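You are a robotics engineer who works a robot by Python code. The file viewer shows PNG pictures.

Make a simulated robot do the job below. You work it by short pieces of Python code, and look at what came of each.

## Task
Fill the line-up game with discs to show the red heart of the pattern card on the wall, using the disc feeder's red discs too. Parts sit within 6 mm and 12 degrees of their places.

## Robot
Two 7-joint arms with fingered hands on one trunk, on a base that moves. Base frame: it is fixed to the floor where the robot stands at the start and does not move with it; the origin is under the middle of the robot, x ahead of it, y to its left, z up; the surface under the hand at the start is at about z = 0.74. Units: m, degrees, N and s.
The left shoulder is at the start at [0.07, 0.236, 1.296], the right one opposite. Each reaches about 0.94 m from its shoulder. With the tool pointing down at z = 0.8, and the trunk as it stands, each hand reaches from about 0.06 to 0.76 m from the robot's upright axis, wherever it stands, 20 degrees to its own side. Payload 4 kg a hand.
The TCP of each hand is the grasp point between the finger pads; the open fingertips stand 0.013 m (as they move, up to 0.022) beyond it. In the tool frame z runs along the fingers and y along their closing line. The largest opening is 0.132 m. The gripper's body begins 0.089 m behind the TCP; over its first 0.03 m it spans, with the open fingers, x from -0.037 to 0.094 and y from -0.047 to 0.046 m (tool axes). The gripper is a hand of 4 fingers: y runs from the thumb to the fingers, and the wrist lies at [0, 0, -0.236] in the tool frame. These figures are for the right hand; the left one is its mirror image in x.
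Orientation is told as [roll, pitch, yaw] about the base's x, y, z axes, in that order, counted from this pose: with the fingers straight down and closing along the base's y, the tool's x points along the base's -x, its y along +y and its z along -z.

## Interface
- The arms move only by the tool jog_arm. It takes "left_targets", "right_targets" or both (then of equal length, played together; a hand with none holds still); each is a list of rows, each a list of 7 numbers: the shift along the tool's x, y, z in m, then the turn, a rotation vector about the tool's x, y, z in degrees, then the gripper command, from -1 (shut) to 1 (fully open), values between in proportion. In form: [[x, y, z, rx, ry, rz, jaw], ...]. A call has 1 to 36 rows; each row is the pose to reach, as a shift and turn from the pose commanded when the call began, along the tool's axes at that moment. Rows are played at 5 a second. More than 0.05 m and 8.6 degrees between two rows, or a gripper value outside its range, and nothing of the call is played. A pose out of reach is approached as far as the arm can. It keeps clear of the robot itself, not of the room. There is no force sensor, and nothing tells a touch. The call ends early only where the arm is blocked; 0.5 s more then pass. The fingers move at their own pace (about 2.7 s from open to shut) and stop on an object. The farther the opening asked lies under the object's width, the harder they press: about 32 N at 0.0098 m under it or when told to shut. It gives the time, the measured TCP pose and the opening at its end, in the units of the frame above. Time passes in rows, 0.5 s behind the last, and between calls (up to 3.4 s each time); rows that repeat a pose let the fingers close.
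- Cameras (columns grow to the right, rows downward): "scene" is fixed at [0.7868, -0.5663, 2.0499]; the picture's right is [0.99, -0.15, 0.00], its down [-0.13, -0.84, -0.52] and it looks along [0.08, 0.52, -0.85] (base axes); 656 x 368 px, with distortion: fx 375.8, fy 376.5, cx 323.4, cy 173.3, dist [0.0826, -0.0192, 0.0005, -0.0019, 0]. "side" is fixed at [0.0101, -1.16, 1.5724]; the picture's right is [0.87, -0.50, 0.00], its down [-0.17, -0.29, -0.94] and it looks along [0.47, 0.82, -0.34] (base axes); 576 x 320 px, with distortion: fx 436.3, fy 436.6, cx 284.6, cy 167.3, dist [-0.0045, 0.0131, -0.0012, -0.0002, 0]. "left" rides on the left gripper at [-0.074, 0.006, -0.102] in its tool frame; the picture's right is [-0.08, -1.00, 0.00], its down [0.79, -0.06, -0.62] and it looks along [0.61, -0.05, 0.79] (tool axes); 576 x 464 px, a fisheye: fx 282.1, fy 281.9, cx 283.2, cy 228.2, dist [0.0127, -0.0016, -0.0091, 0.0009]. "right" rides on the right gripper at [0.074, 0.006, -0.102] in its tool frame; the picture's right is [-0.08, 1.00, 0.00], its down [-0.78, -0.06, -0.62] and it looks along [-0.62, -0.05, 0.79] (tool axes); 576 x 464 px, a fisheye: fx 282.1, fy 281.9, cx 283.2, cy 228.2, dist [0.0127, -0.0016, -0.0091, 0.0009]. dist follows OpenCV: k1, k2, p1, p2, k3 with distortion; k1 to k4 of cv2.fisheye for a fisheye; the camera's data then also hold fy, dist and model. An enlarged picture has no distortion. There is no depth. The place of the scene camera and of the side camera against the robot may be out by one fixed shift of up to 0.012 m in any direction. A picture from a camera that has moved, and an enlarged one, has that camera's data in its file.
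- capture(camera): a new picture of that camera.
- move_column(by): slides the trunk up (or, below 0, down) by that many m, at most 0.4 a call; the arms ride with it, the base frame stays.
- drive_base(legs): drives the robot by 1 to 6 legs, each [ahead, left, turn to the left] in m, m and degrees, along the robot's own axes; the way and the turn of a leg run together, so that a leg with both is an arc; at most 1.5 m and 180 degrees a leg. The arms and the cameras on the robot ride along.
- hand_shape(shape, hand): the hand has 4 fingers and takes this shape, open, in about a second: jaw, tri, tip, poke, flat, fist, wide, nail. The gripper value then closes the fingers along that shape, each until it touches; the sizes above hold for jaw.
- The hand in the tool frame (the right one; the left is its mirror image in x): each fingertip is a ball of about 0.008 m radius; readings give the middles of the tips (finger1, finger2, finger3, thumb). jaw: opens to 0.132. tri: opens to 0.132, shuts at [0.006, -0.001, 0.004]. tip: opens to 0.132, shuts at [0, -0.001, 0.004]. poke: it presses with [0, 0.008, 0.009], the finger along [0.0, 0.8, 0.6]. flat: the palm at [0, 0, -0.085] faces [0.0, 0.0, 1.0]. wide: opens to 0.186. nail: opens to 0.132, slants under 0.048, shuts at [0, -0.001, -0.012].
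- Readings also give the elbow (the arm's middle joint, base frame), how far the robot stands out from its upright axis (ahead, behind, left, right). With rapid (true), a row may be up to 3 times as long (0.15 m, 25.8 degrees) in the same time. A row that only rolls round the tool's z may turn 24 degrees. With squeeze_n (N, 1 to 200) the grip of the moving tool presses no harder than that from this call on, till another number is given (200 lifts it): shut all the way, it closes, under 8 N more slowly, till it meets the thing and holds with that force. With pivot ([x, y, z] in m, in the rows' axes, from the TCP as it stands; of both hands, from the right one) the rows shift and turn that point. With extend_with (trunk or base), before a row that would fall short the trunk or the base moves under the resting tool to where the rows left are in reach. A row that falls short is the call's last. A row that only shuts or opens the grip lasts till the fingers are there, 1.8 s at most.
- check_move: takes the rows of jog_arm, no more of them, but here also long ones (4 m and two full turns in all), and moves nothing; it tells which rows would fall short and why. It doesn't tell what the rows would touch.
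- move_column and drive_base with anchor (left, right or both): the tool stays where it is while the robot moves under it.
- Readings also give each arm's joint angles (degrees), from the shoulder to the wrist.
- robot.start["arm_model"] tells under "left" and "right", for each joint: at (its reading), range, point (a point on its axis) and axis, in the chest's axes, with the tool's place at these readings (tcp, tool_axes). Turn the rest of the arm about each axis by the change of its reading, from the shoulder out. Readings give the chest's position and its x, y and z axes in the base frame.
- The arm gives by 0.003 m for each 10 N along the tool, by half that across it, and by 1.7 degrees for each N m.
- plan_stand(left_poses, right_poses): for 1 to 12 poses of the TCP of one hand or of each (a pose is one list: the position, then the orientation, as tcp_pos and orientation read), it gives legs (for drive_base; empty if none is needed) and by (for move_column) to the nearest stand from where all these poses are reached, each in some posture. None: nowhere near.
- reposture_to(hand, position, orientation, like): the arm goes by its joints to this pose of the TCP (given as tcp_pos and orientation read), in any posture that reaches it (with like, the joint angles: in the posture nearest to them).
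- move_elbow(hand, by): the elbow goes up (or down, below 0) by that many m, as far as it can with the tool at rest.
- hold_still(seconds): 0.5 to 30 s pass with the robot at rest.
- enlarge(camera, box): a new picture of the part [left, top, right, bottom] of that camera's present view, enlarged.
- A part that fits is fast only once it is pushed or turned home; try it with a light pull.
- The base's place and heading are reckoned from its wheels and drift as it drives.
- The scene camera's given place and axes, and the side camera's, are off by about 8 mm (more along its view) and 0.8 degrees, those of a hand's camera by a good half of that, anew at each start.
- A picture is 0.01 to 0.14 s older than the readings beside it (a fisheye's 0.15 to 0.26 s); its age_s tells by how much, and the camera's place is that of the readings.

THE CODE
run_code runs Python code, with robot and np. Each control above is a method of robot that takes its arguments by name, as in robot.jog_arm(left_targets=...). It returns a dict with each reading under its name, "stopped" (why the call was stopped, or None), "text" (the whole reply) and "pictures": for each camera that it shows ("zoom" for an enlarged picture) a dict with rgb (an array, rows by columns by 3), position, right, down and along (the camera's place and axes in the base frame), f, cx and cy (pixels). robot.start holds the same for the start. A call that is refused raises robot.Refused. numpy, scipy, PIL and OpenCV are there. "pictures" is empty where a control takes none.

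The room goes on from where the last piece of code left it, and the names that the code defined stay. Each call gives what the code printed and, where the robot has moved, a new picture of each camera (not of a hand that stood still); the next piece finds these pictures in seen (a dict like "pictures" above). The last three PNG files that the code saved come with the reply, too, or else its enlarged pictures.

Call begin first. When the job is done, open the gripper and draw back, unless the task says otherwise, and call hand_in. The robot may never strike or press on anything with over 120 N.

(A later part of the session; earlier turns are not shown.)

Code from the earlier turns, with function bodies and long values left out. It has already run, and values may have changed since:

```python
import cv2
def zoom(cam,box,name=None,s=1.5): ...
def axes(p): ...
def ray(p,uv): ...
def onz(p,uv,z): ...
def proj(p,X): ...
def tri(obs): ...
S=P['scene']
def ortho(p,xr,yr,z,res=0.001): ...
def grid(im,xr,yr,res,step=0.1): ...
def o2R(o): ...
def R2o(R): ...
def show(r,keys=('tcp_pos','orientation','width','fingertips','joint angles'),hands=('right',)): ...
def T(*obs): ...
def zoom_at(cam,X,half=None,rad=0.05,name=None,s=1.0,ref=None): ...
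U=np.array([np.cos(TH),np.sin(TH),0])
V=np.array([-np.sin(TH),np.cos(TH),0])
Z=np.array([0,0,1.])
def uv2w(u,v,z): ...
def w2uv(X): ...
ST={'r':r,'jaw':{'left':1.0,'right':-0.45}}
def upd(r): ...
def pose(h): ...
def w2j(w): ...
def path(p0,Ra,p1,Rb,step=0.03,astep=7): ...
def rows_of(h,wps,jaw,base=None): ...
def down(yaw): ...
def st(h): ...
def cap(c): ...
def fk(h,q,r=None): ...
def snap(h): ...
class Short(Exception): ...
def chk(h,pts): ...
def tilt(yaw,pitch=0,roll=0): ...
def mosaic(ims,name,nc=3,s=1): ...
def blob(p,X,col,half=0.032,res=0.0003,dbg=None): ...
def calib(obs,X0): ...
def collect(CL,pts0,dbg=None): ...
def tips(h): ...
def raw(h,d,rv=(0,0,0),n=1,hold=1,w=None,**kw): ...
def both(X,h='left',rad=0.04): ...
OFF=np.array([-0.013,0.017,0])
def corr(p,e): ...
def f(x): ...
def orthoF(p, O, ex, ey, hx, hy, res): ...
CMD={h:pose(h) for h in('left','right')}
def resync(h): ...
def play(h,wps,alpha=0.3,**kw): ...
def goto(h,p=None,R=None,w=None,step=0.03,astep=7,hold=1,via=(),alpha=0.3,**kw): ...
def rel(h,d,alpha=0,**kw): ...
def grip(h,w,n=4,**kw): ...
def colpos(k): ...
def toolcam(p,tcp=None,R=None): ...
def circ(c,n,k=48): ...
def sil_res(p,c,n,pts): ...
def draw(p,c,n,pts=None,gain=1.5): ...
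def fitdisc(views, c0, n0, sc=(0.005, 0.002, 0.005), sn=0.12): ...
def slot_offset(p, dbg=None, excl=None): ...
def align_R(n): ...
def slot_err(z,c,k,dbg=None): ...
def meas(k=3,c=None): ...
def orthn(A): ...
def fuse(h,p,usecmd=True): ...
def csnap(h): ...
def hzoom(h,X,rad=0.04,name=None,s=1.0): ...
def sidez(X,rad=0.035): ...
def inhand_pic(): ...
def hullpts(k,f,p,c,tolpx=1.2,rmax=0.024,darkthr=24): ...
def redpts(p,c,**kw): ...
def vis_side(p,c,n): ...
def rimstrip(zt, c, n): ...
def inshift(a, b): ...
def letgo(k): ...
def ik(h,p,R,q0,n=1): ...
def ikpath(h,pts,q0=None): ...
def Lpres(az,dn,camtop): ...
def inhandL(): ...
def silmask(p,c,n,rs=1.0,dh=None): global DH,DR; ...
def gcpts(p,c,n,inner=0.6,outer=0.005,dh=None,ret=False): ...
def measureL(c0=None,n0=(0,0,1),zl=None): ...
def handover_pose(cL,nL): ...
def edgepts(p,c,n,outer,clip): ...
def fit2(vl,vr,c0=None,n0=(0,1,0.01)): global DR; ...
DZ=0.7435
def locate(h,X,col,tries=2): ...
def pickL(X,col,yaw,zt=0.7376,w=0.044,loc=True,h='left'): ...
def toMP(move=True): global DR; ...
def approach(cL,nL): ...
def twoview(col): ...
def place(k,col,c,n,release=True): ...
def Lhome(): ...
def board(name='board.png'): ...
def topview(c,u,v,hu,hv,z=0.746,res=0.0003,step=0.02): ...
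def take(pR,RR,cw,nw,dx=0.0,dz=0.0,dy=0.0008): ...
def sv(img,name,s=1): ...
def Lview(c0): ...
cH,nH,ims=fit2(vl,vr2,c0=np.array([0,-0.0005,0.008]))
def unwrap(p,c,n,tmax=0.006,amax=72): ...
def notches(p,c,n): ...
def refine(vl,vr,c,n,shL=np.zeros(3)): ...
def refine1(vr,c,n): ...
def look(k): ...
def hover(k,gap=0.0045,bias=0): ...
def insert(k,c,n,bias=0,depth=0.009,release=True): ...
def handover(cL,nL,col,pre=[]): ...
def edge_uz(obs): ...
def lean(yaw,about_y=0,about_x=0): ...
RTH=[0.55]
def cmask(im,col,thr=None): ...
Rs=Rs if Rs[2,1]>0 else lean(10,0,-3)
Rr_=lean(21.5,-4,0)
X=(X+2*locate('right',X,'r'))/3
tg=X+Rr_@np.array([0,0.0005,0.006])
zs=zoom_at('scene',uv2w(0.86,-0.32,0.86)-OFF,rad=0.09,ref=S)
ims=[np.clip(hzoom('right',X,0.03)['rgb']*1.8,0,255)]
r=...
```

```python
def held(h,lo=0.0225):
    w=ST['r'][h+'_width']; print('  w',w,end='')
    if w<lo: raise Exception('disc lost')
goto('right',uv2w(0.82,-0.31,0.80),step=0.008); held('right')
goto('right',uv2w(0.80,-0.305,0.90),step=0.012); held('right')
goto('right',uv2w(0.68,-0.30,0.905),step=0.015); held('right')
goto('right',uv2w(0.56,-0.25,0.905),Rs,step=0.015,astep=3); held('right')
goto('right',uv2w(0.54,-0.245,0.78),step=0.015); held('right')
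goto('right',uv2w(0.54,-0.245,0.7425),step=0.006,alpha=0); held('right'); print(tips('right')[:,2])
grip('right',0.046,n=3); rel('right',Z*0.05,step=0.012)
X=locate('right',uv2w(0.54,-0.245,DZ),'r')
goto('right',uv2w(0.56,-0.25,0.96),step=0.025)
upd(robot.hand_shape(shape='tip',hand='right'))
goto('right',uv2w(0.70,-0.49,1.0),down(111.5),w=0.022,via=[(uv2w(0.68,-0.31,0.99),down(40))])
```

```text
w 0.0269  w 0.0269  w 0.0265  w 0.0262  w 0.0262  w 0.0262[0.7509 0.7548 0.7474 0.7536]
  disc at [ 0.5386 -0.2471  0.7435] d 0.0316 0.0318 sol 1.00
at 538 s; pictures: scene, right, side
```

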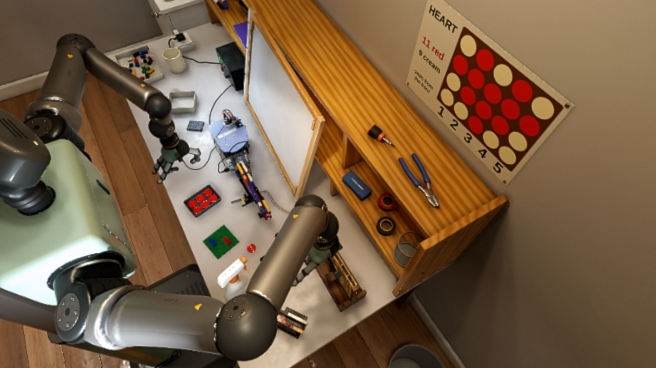

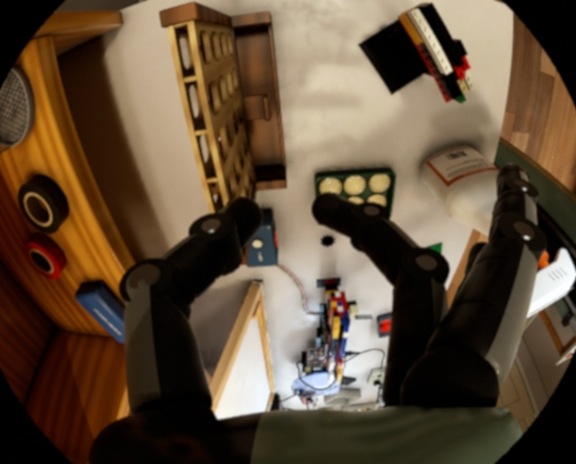

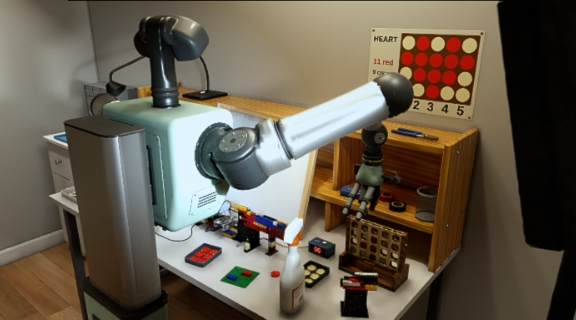

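```python
def rolled(yaw,roll):
    R=lean(yaw,0,roll); return R if R[2,1]*roll>=0 else lean(yaw,0,-roll)
def pickL(X,col,yaw,zt=0.7372,w=0.044,loc=True,h='left',roll=2.0,lift=0.032):
    X=np.array(X,float); R=rolled(yaw,roll); off=R@np.array([0,0.0005,0.006])*[1,1,0]
    goto(h,np.r_[X[:2],zt+0.05],R,w=w,hold=2)
    if loc: X=locate(h,X,col)
    goto(h,np.r_[X[:2],zt+0.018]+off,R,step=0.012,hold=2)
    if loc: X=(X+2*locate(h,X,col))/3
    goto(h,np.r_[X[:2],zt]+off,R,step=0.005,hold=1,alpha=0)
    im=hzoom(h,X,0.04)['rgb']
    r=grip(h,0.019,n=3,squeeze_n=5); w1=r[h+'_width']; z1_=r[h+'_tcp_pos'][2]
    r=rel(h,Z*0.016,step=0.008,hold=6); w2=r[h+'_width']; held(h)
    r=rel(h,Z*(lift-0.016),step=0.008); print('  width',w1,w2,r[h+'_width'],'z',z1_); held(h)
    return im
RTH[0]=0.4
goto('left',uv2w(0.49,-0.20,0.85),down(125),w=0.044)
im0=pickL(X,'r',125)
goto('left',uv2w(0.48,-0.15,0.82),step=0.02); held('left')
cL,nL,im=toMP()
cH,nH=handover(cL,nL,'r',[im0,im])
ok=place(4,'r',cH,nH)
```

```text
disc at [ 0.5392 -0.2463  0.7435] d 0.0321 0.0339 sol 1.00
  disc at [ 0.5392 -0.2467  0.7435] d 0.0318 0.0346 sol 1.00
  w 0.0267  width 0.0273 0.0267 0.0267 z 0.7386
  w 0.0267  w 0.0262L disc [ 0.0012  0.0035 -0.0071] [-0.5017  0.0676  0.8624] cost 28.7 med res 0.28 287
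Traceback (most recent call last):
  File "code78", line 20, in <module>
    cH,nH=handover(cL,nL,'r',[im0,im])
          ~~~~~~~~^^^^^^^^^^^^^^^^^^^^
  File "code67", line 3, in handover
    if abs(cL[2]+0.0055)>0.004 or nL[2]<0.9 or np.hypot(cL[0],cL[1])>0.006: raise Exception('odd pose in left hand')
                                                                            ^^^^^^^^^^^^^^^^^^^^^^^^^^^^^^^^^^^^^^^^
Exception: odd pose in left hand
at 556 s; pictures: scene, left, side, 876_zoom.png, 882_zoom.png
```

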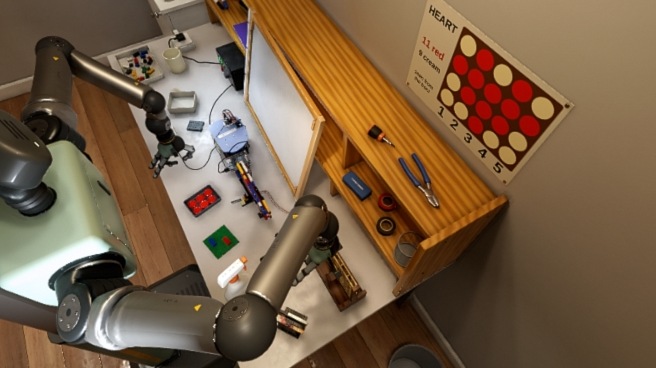

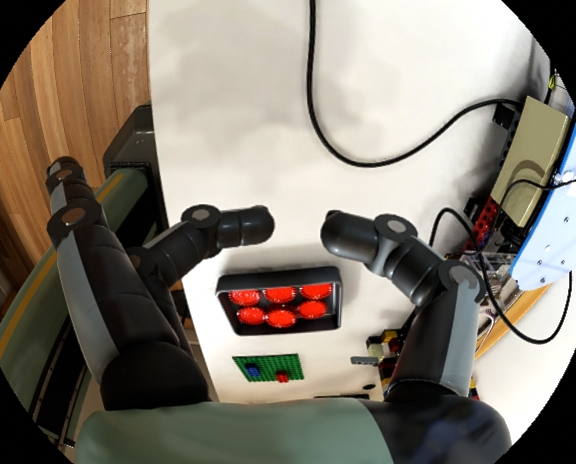

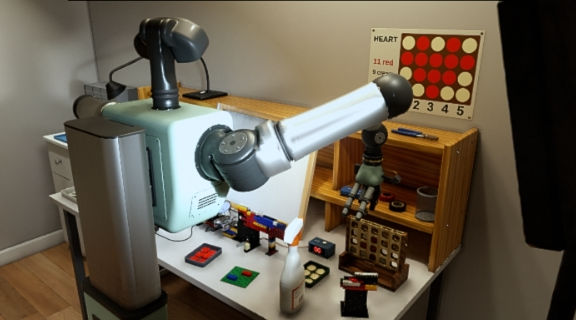

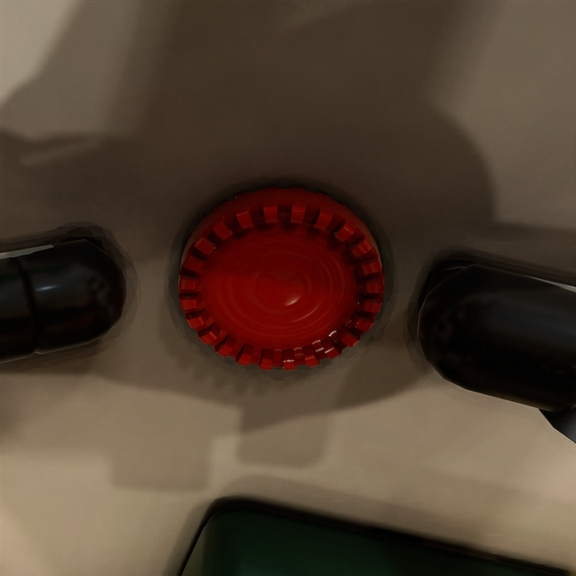

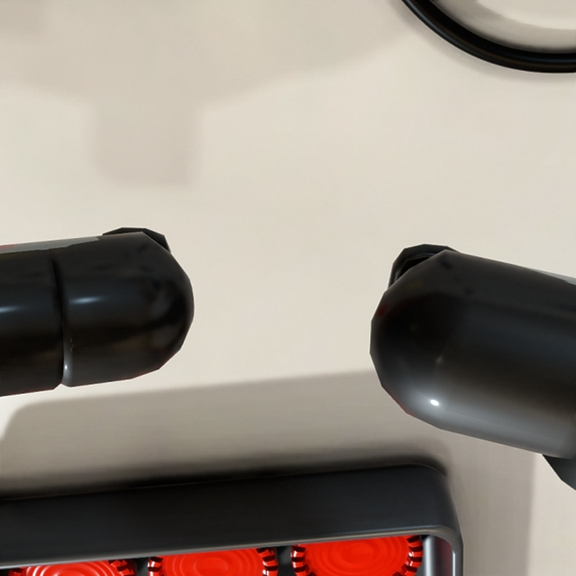

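```python
a1=zoom('scene',[130,150,300,270]); a2=zoom('scene',[80,200,250,368]); a3=zoom('side',[150,215,300,310]); a4=zoom('left',[60,60,380,400])
sv(a1['rgb'],'a.png',1.8); sv(np.hstack([cv2.resize(a2['rgb'],(820,460)),cv2.resize(a3['rgb'],(828,460))]),'b.png'); sv(a4['rgb'],'c.png',1.4)
```

```text
at 556 s; pictures: p024_a.png, p025_b.png, p026_c.png
```

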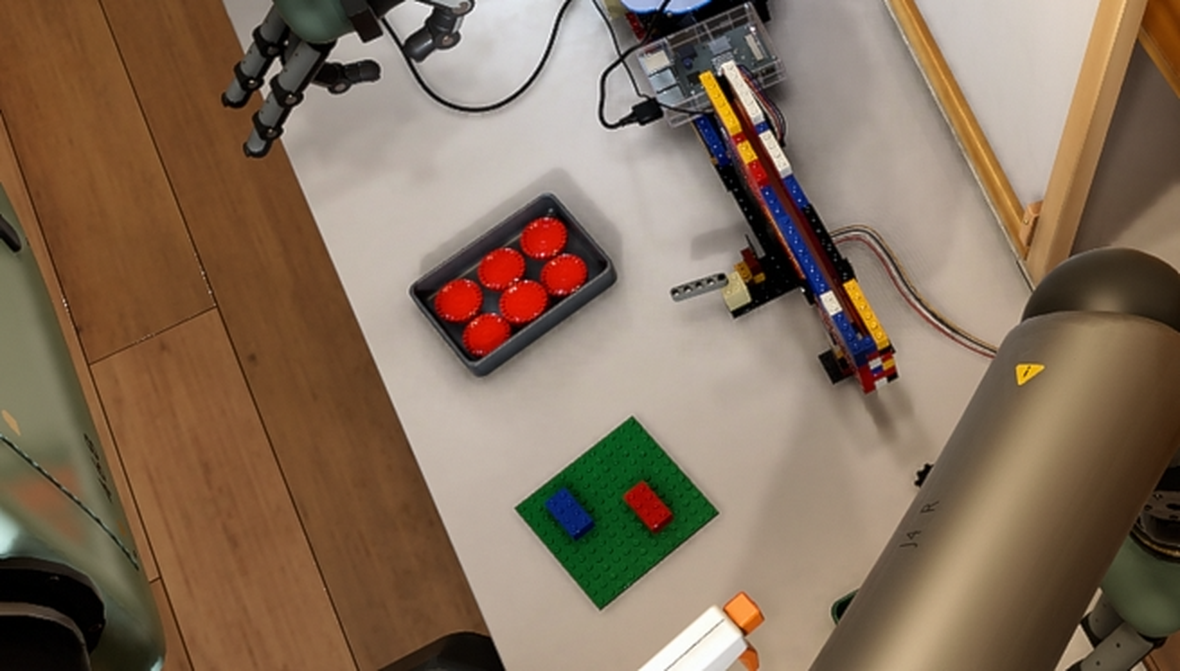

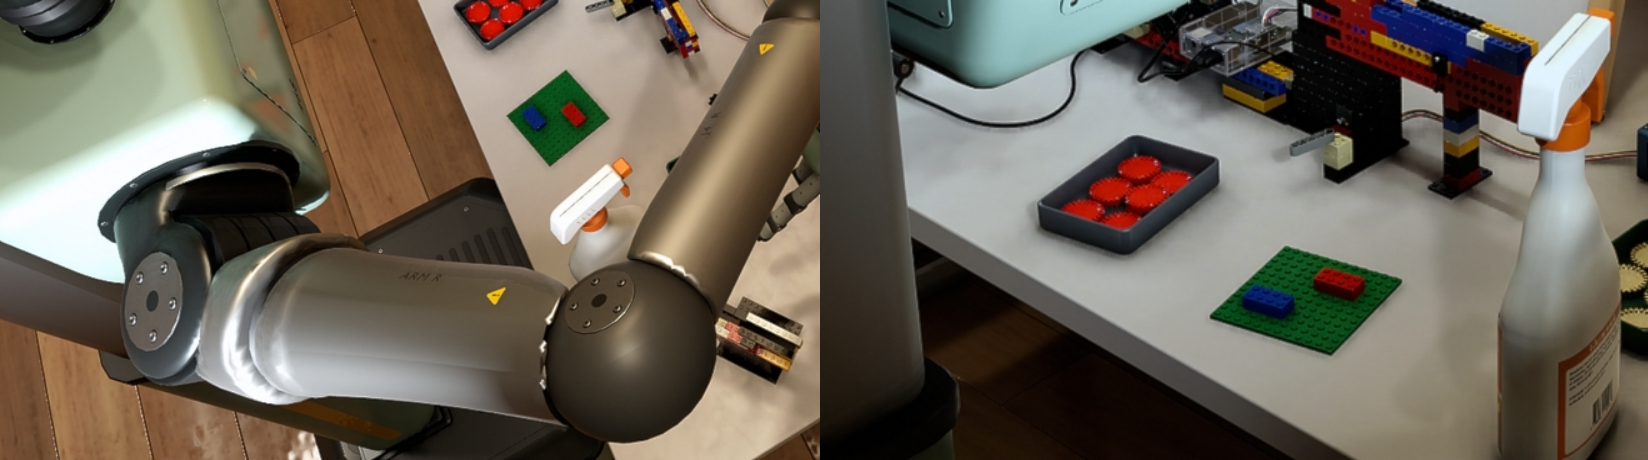

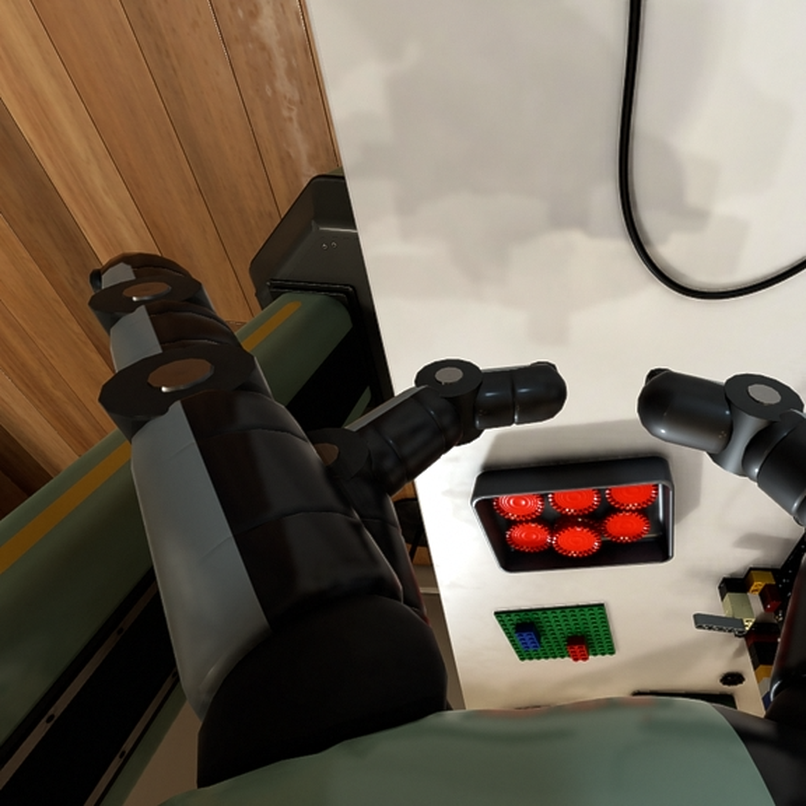

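```python
goto('left',uv2w(0.46,0.02,0.83),down(111.5),w=0.044,hold=3)
t1=hzoom('left',uv2w(0.46,0.03,0.75),0.07)
goto('left',uv2w(0.46,-0.03,0.85),hold=2)
t2=hzoom('left',uv2w(0.46,0.03,0.75),0.07)
mosaic([t1['rgb'],t2['rgb']],'a.png',2,1.3)
sv(topview(t2,0.46,0.03,0.075,0.06,z=0.7485,res=0.0002),'b.png')
```

```text
at 559 s; pictures: scene, left, side, p027_a.png, p028_b.png
```

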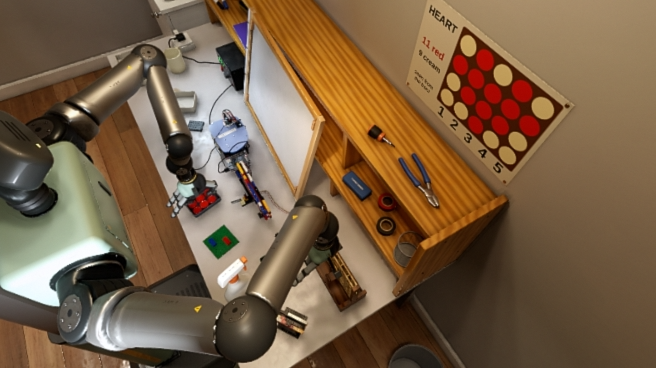

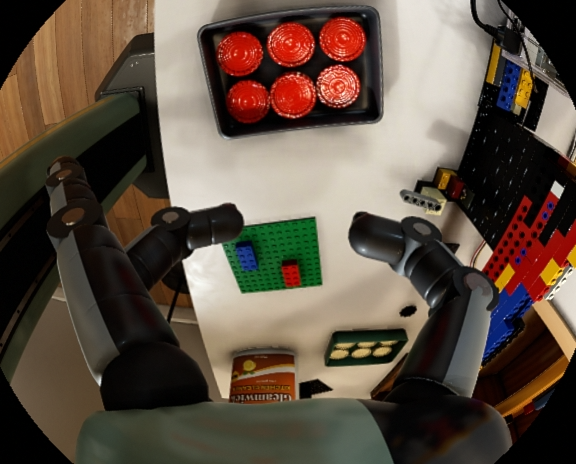

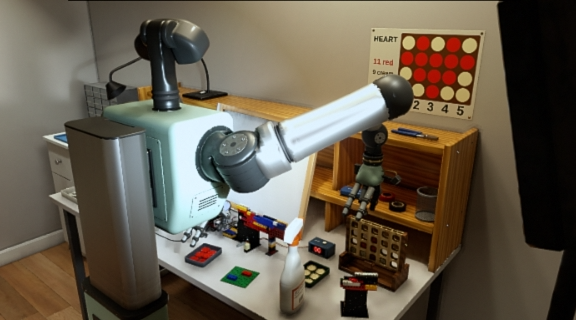

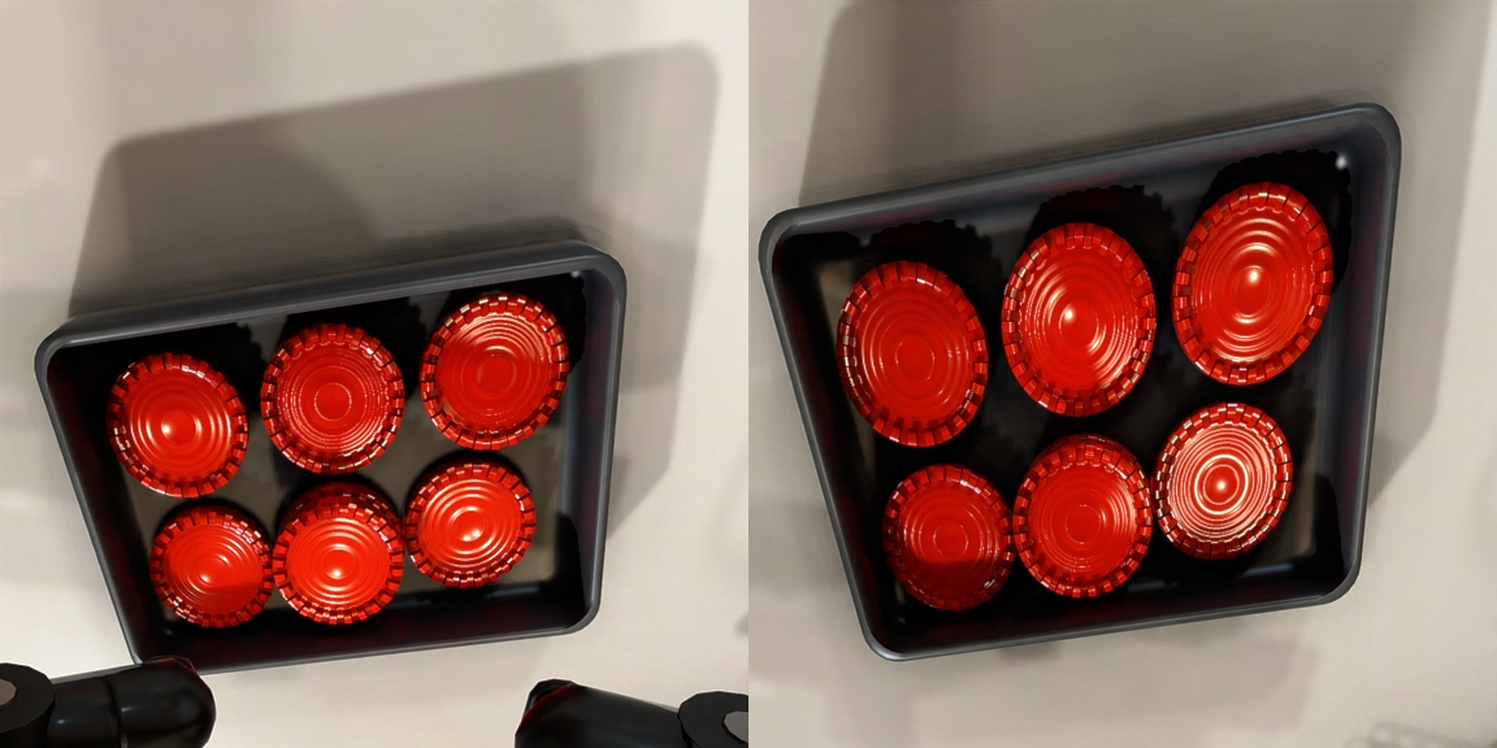

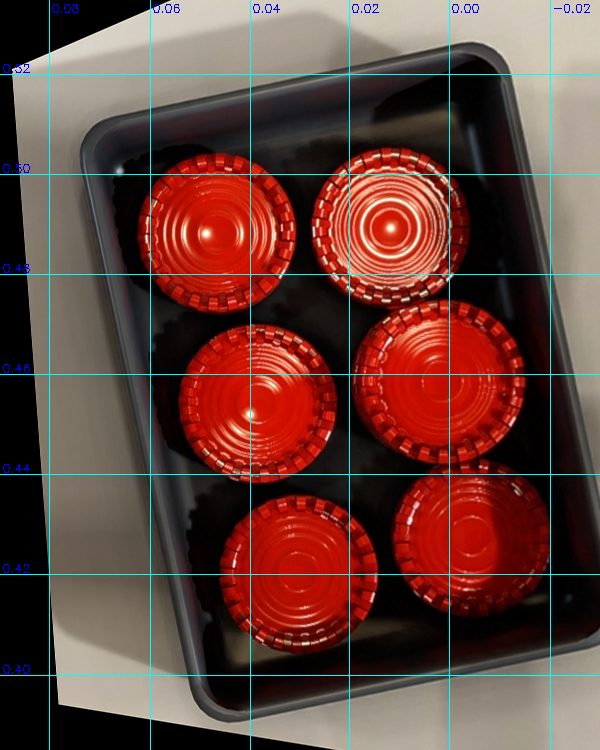

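```python
def find_discs(p,ctr,col,z=0.7485,hu=0.075,hv=0.06,res=0.00025,thr=0.62):
    O=np.r_[np.array(ctr)[:2],z]; im=orthoF(p,O,-V,U,hv,hu,res); f=cv2.GaussianBlur(im.astype(np.float32),(0,0),1.2)
    if col=='r': m=np.clip((f[...,0]-np.maximum(f[...,1],f[...,2])*1.15)/40,0,1); m=np.maximum(m,(f[...,0]>200)*(f[...,0]>f[...,2]*1.12))
    else: m=np.clip((f[...,0]-f[...,2]*1.25-2)/15,0,1)*(f[...,0]>0.92*f[...,1])*np.clip((f[...,0]-25)/20,0,1)
    n=int(0.018/res); yy,xx=np.mgrid[-n:n+1,-n:n+1]; rr=np.hypot(xx,yy)*res
    k1=((rr<0.0152)&(rr>0.011)).astype(np.float32);k2=((rr>0.0160)&(rr<0.0175)).astype(np.float32);k0=(rr<0.011).astype(np.float32)
    m=m.astype(np.float32); sc=cv2.filter2D(m,-1,0.7*k1/k1.sum()+0.3*k0/k0.sum()-0.7*k2/k2.sum(),borderType=cv2.BORDER_CONSTANT); out=[]; d=im.copy()
    while len(out)<8:
        i=np.unravel_index(np.argmax(sc),sc.shape); s=sc[i]
        if s<thr: break
        X=O-V*((i[1]+0.5)*res-hv)+U*(hu-(i[0]+0.5)*res); out.append((X,float(s)))
        cv2.circle(sc,(int(i[1]),int(i[0])),int(0.022/res),-1,-1); cv2.circle(d,(int(i[1]),int(i[0])),int(0.0155/res),(0,255,255),1); cv2.putText(d,str(len(out)-1),(int(i[1])-6,int(i[0])+6),0,0.7,(0,255,255),2)
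    return out,d
TR=uv2w(0.458,0.022,0)
o,d=find_discs(t2,TR,'r'); o2,d2=find_discs(t2,TR,'r',z=0.755); o1,d1=find_discs(t1,TR,'r')
for oo in (o,o1,o2): print([(w2uv(X)[:2].round(4).tolist(),round(s,2)) for X,s in oo])
# tray rim corners, from two views
for ua,ub in [((43,335),(770,218)),((618,266),(1390,114)),((590,627),(1349,593)),((138,662),(872,649))]:
    X,e=tri([(t1,(np.array(ua)+.5)/1.3-.5),(t2,(np.array(ub)-[748.8,0]+.5)/1.3-.5)]); print(w2uv(X),e)
mosaic([d,d1,d2],'a.png',3)
```

```text
[([0.4204, 0.0301], 0.87), ([0.4544, 0.0384], 0.85), ([0.4884, 0.0464], 0.84), ([0.4274, -0.0044], 0.81), ([0.4899, 0.0119], 0.77)]
[([0.4196, 0.0296], 0.81), ([0.4536, 0.0379], 0.8), ([0.4881, 0.0461], 0.78), ([0.4261, -0.0066], 0.67), ([0.4904, 0.0101], 0.66)]
[([0.4871, 0.0464], 0.98), ([0.4541, 0.0384], 0.97), ([0.4211, 0.0304], 0.96), ([0.4281, -0.0029], 0.88), ([0.4884, 0.0129], 0.87)]
[0.3964 0.0499 0.7607] [0.0006, 0.0006]
[0.5031 0.0704 0.7645] [0.0002, 0.0002]
[ 0.5197 -0.0052  0.7638] [0.0, 0.0]
[ 0.4085 -0.0288  0.7561] [0.0005, 0.0005]
at 559 s; pictures: p029_a.png
```

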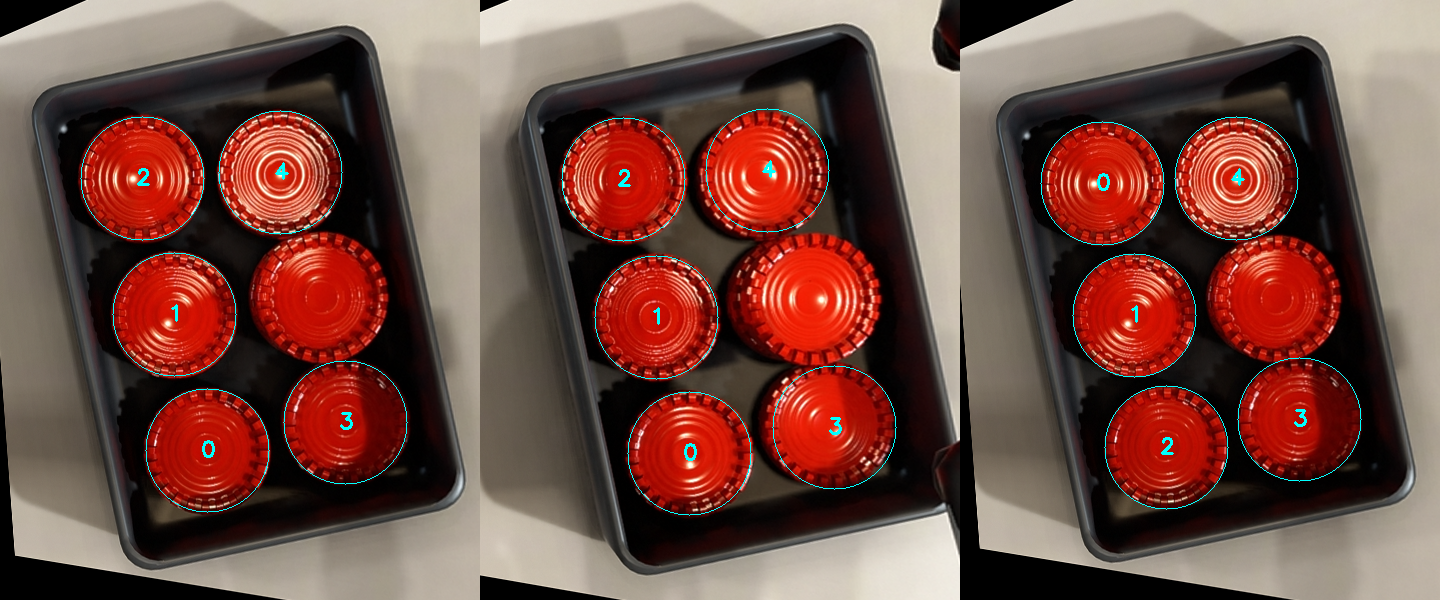

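```python
upd(robot.hand_shape(shape='tip',hand='left'))
X=uv2w(0.4585,0.003,0.7525); R=rolled(123,2.0)
goto('left',np.r_[X[:2],0.80],R,w=0.040,hold=4)
goto('left',np.r_[X[:2],0.775],step=0.01,hold=2)
ims=[hzoom('left',X,0.04)['rgb']]
goto('left',np.r_[X[:2],0.7635],step=0.004,hold=1,alpha=0); st('left'); print(ST['r']['left_fingertips'])
ims.append(hzoom('left',X,0.04)['rgb']); mosaic(ims,'a.png',2); sv(sidez(X,0.05),'b.png',1.5)
```

```text
left t 563.7 pos [0.4257, 0.171, 0.7651] uv [0.4588 0.0031 0.7651] ori [2.0, 0.1, 122.9] w 0.0409 q [80.1, 43.5, -121.0, 126.9, -62.2, -26.0, -0.6] elb [0.4801 0.2607 1.2025]
[[-0.0233, 0.1034, -0.0132], [0.0001, 0.0282, 0.0045], [0.0231, 0.1023, -0.0125], [-0.0001, -0.0286, 0.0031]]
at 564 s; pictures: scene, left, side, p030_a.png, p031_b.png
```

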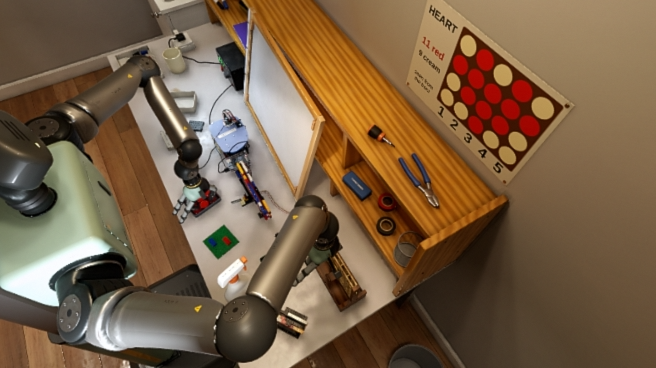

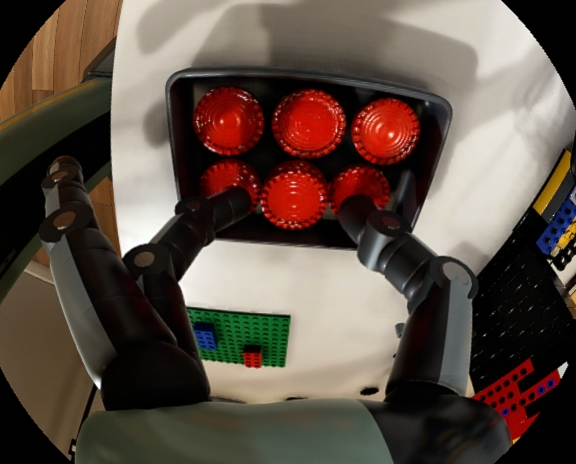

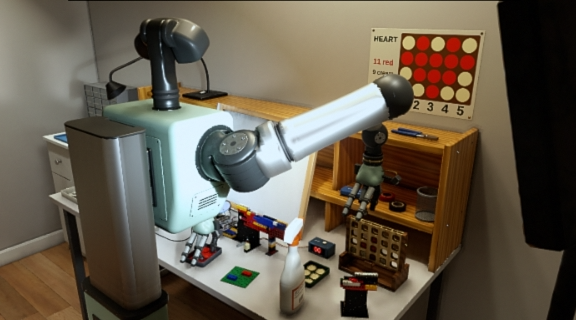

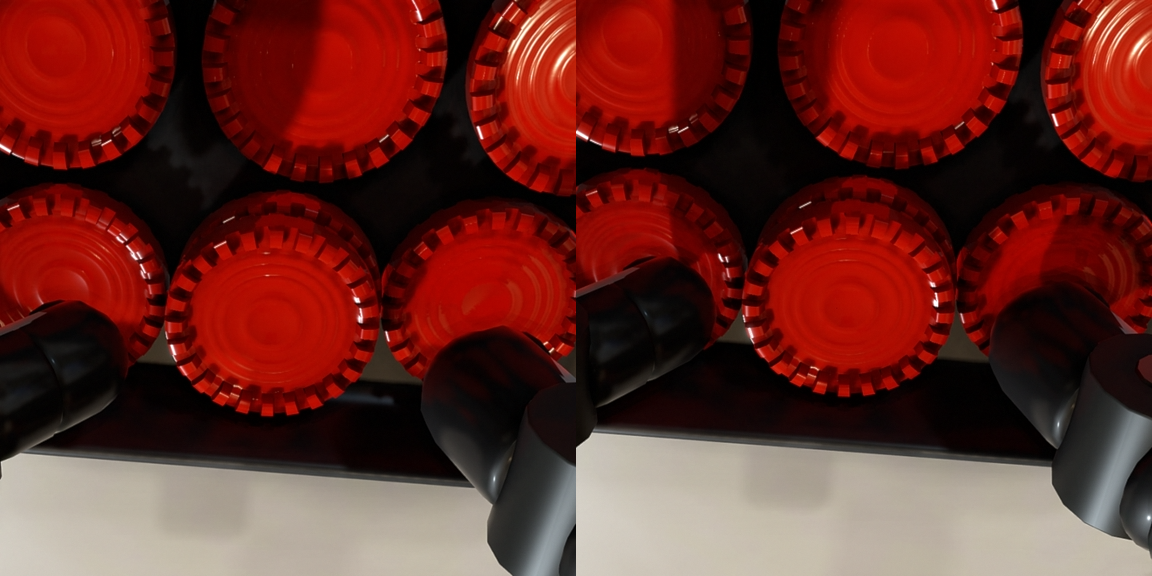

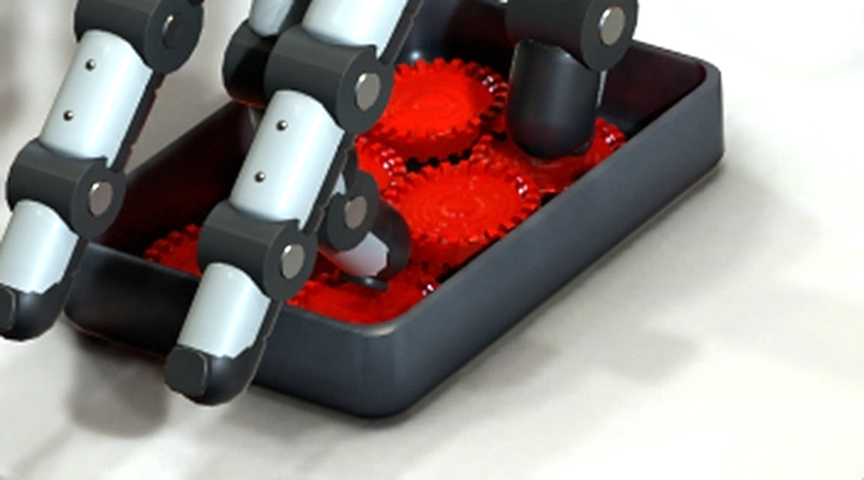

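```python
def zread(h): return fuse(h,cap(h),False)['tcp'][2]
for i in range(2):
    rel('left',-Z*0.0013); print(CMD['left'][0][2],zread('left'))
r=grip('left',0.020,n=4,squeeze_n=2); print(r['left_width'],r['left_tcp_pos'],r['left_fingertips'])
ims=[hzoom('left',X,0.035)['rgb']]; ims2=[sidez(X,0.035)]
r=rel('left',Z*0.015,step=0.005); print(r['left_width'],r['left_fingertips'])
ims.append(hzoom('left',X+Z*0.014,0.035)['rgb']); ims2.append(sidez(X+Z*0.014,0.035))
r=upd(robot.hold_still(seconds=4)); print(r['left_width'],r['left_fingertips'])
ims.append(hzoom('left',X+Z*0.014,0.035)['rgb']); ims2.append(sidez(X+Z*0.014,0.035))
mosaic(ims,'a.png',3); mosaic(ims2,'b.png',3)
```

```text
0.7622 0.7648096529739434
0.7609 0.7649193358782312
0.0298 [0.4274, 0.1702, 0.7651] [[-0.0229, 0.0945, -0.0071], [0.0003, 0.0212, 0.005], [0.0227, 0.0956, -0.0066], [0.0005, -0.0238, 0.0032]]
0.0226 [[-0.023, 0.1012, -0.0101], [0.0003, 0.0171, 0.0053], [0.0223, 0.1003, -0.0099], [0.0003, -0.0213, 0.0027]]
0.0221 [[-0.0235, 0.1027, -0.0132], [-0.0004, 0.0182, 0.0046], [0.0227, 0.1031, -0.0119], [-0.0005, -0.0193, 0.003]]
at 572 s; pictures: scene, left, side, p032_a.png, p033_b.png
```

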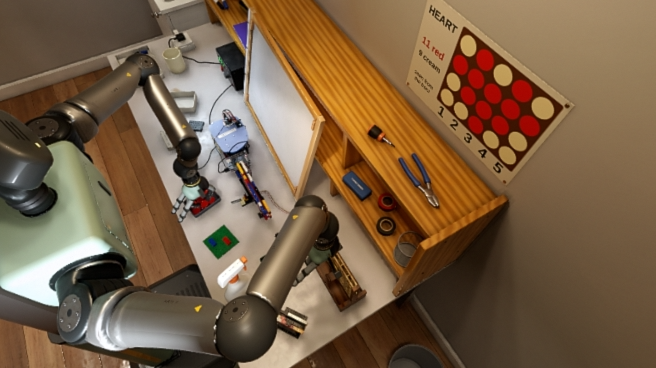

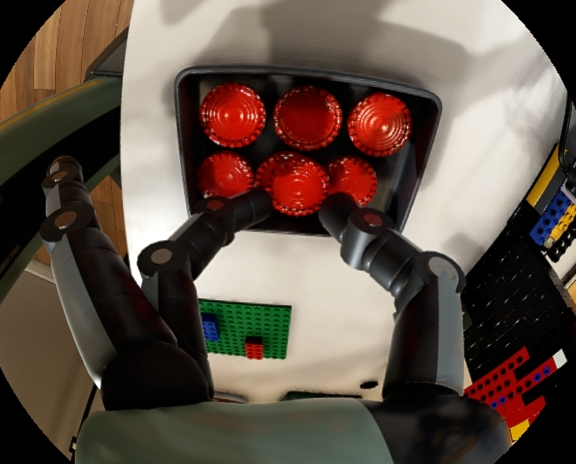

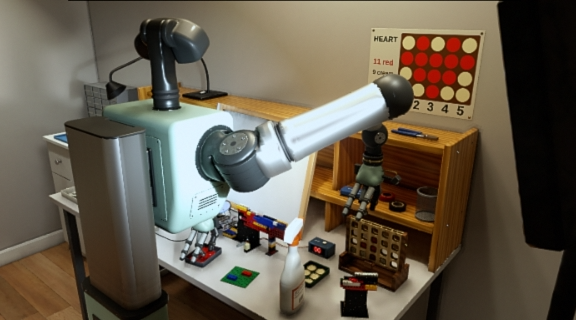

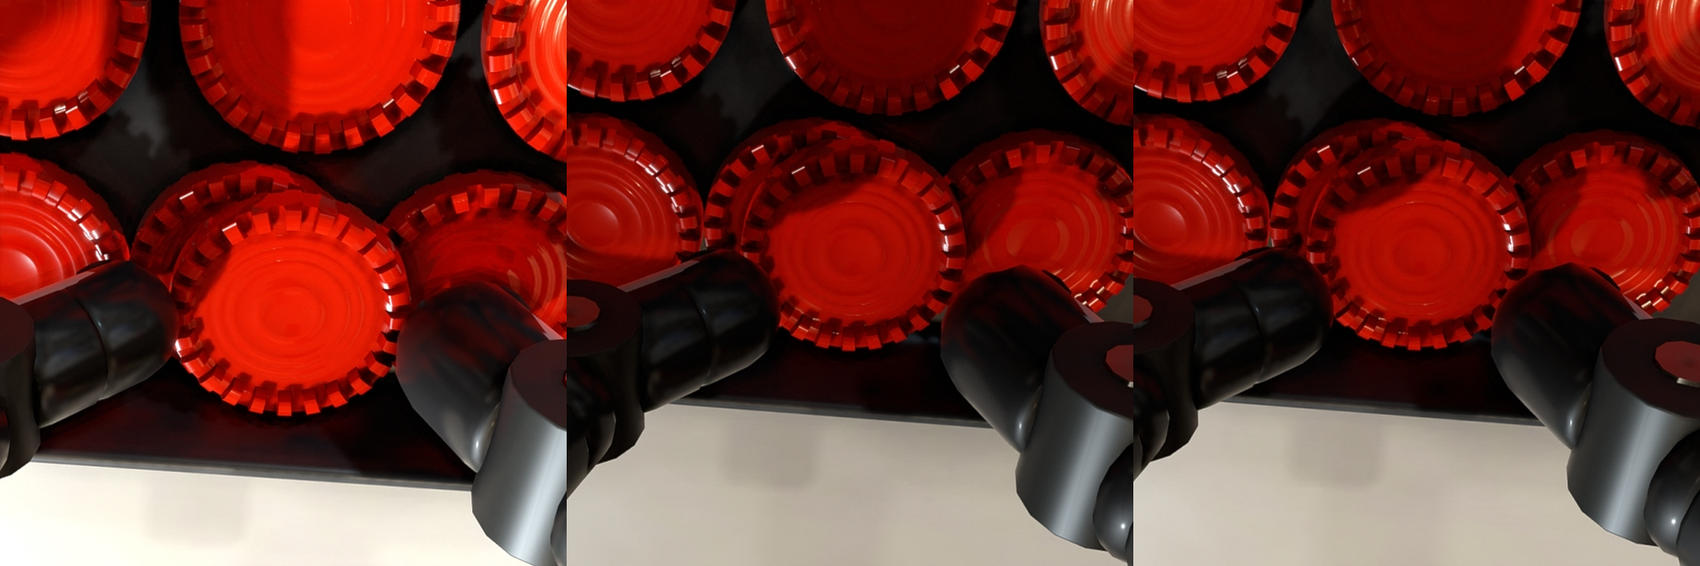

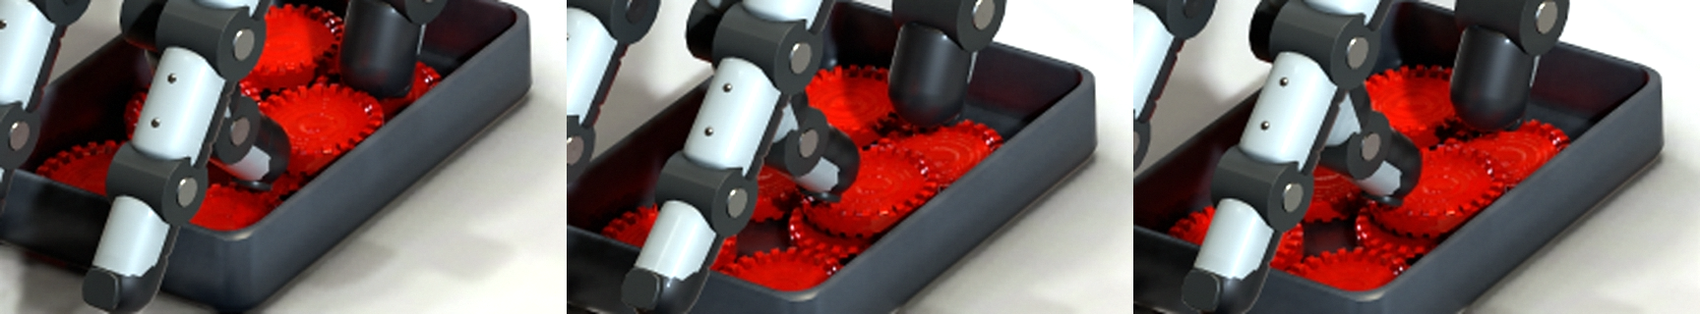

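```python
cl=toolcam(csnap('left'))
def onx(uv,x):
    v=ray(cl,uv)[0];o=cl['position']; return (o+v*(x-o[0])/v[0])*1000
for n,uv,x in [('nail f dist',(171,216),-0.0095),('nail t dist',(423,228),-0.0115),('nail t mid',(476,283),-0.013),('tip f dist',(189,206),-0.0095),('tip f mid',(145,258),-0.0105),('tip t dist',(391,221),-0.0115),('tip t mid',(454,272),-0.013)]: print(n,onx(uv,x))
# second try: the recipe that held on the open desk
o_,d=find_discs(hzoom('left',X,0.06),TR,'r',z=0.7575,thr=0.3)
grip('left',0.040,n=3)
goto('left',uv2w(0.4585,-0.03,0.83),rolled(123,0),hold=2)
t2=hzoom('left',uv2w(0.46,0.02,0.75),0.07); sv(topview(t2,0.46,0.02,0.075,0.06,z=0.7575,res=0.0002),'a.png')
```

```text
nail f dist [ -9.5     48.7879 -19.4065]
nail t dist [-11.5    -48.8346 -19.6952]
nail t mid [-13.     -57.5234 -50.5944]
tip f dist [ -9.5     43.5752 -12.2615]
tip f mid [-10.5     49.9744 -43.18  ]
tip t dist [-11.5    -35.3143 -16.5785]
tip t mid [-13.     -50.1794 -45.3553]
at 575 s; pictures: scene, left, side, p034_a.png
```

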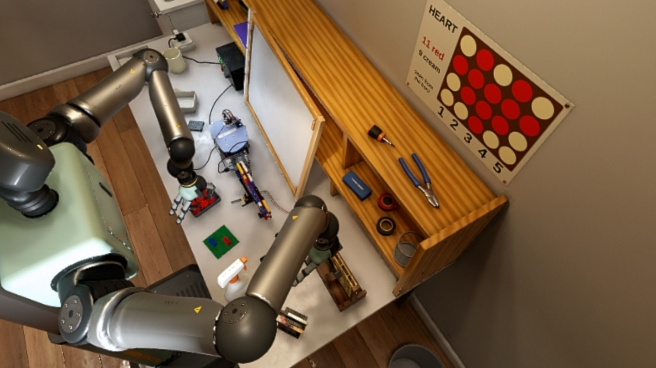

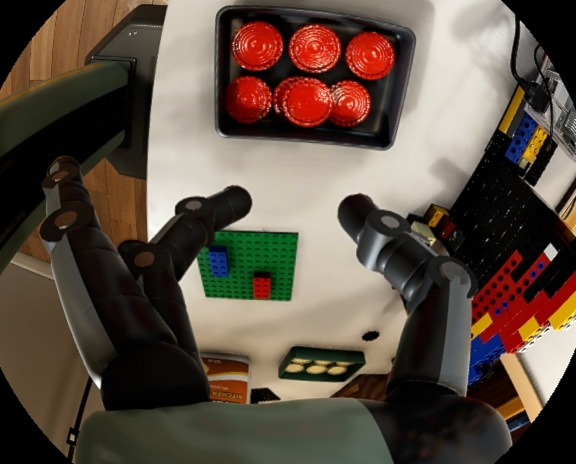

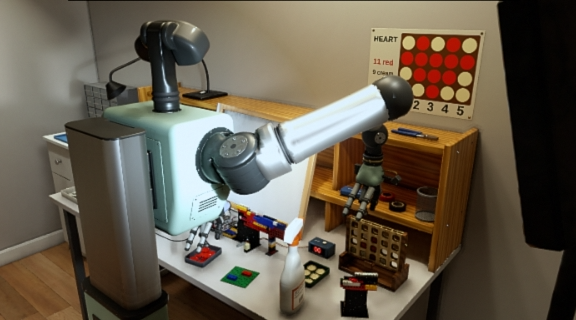

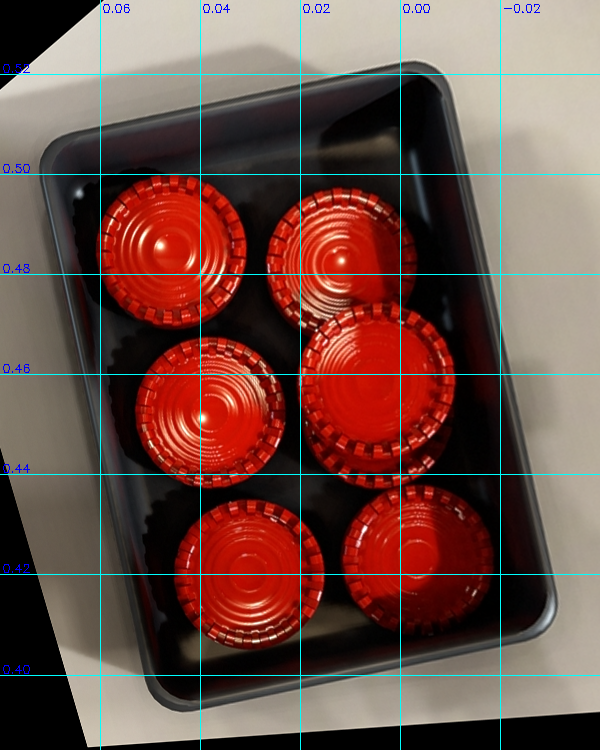

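```python
X=uv2w(0.459,0.0045,0.7545); R=rolled(123,0)
tg=X+R@np.array([0,0.003,0])
goto('left',np.r_[tg[:2],0.80],R,w=0.016,hold=4)
goto('left',np.r_[tg[:2],0.776],step=0.008,hold=2); print(ST['r']['left_width'],ST['r']['left_fingertips'])
ims=[hzoom('left',X,0.03)['rgb']]; ims2=[sidez(X,0.03)]
goto('left',np.r_[tg[:2],0.7715],step=0.003,hold=1,alpha=0); print(CMD['left'][0][2],zread('left'))
for i in range(2):
    rel('left',-Z*0.0013); print(CMD['left'][0][2],zread('left'))
ims.append(hzoom('left',X,0.03)['rgb']); ims2.append(sidez(X,0.03))
mosaic(ims,'a.png',2); mosaic(ims2,'b.png',2,1.3)
```

```text
0.0167 [[-0.0229, 0.1021, -0.0134], [0.0, 0.0158, 0.0049], [0.0236, 0.0998, -0.0104], [0.0001, -0.0167, 0.0029]]
0.7715 0.7707464969390956
0.7702 0.770371645771647
0.7689 0.7699283051552679
at 580 s; pictures: scene, left, side, p035_a.png, p036_b.png
```

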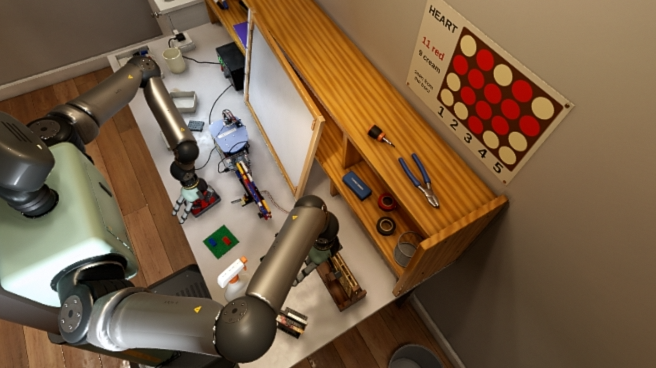

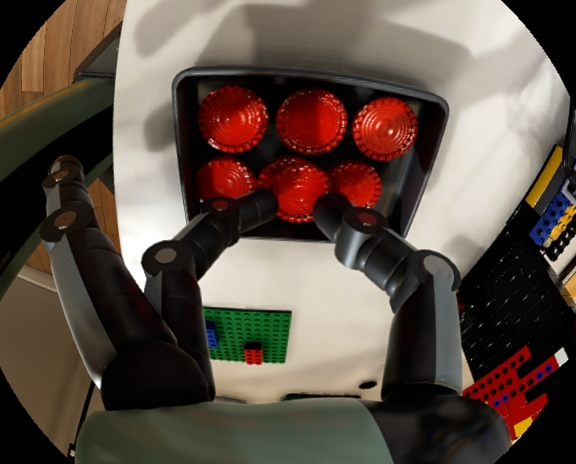

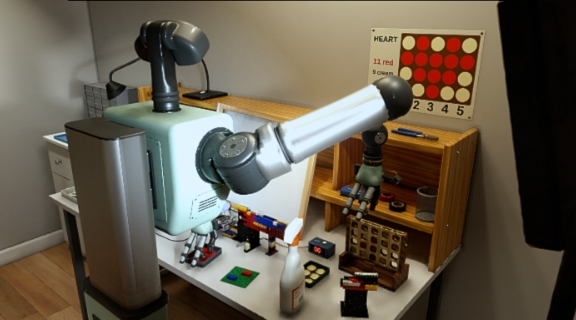

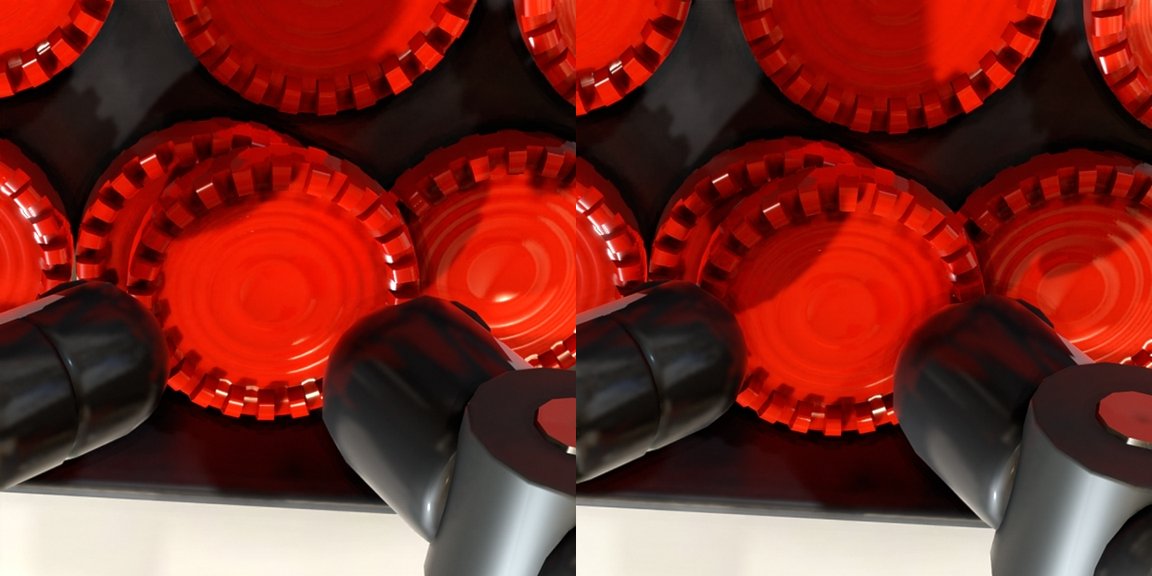

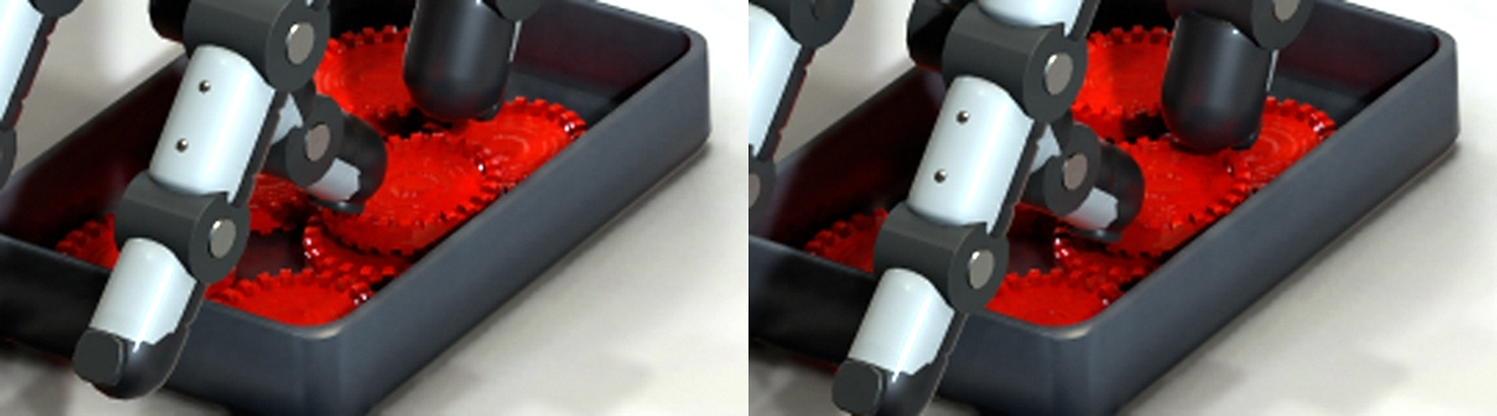

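```python
r=grip('left',0.0,n=4,squeeze_n=5); print(r['left_width'],r['left_tcp_pos'],r['left_fingertips'])
ims=[hzoom('left',X,0.03)['rgb']]; ims2=[sidez(X,0.03)]
r=rel('left',Z*0.015,step=0.005); print(r['left_width'],r['left_fingertips'])
ims.append(hzoom('left',X+Z*0.014,0.03)['rgb']); ims2.append(sidez(X+Z*0.014,0.03))
r=upd(robot.hold_still(seconds=4)); print(r['left_width'],r['left_fingertips'])
ims.append(hzoom('left',X+Z*0.014,0.03)['rgb']); ims2.append(sidez(X+Z*0.014,0.03))
mosaic(ims,'a.png',3); mosaic(ims2,'b.png',3)
```

```text
0.0121 [0.4238, 0.1684, 0.771] [[-0.0235, 0.0909, -0.0029], [0.0002, 0.0146, 0.0064], [0.0229, 0.0914, -0.0037], [0.0006, -0.016, 0.0035]]
0.0121 [[-0.0239, 0.0827, 0.0014], [0.0002, 0.0146, 0.0064], [0.023, 0.0847, 0.0005], [0.0006, -0.016, 0.0035]]
0.0121 [[-0.0229, 0.0821, 0.0006], [0.0002, 0.0146, 0.0064], [0.023, 0.0847, 0.0005], [0.0006, -0.016, 0.0035]]
at 587 s; pictures: scene, left, side, p037_a.png, p038_b.png
```

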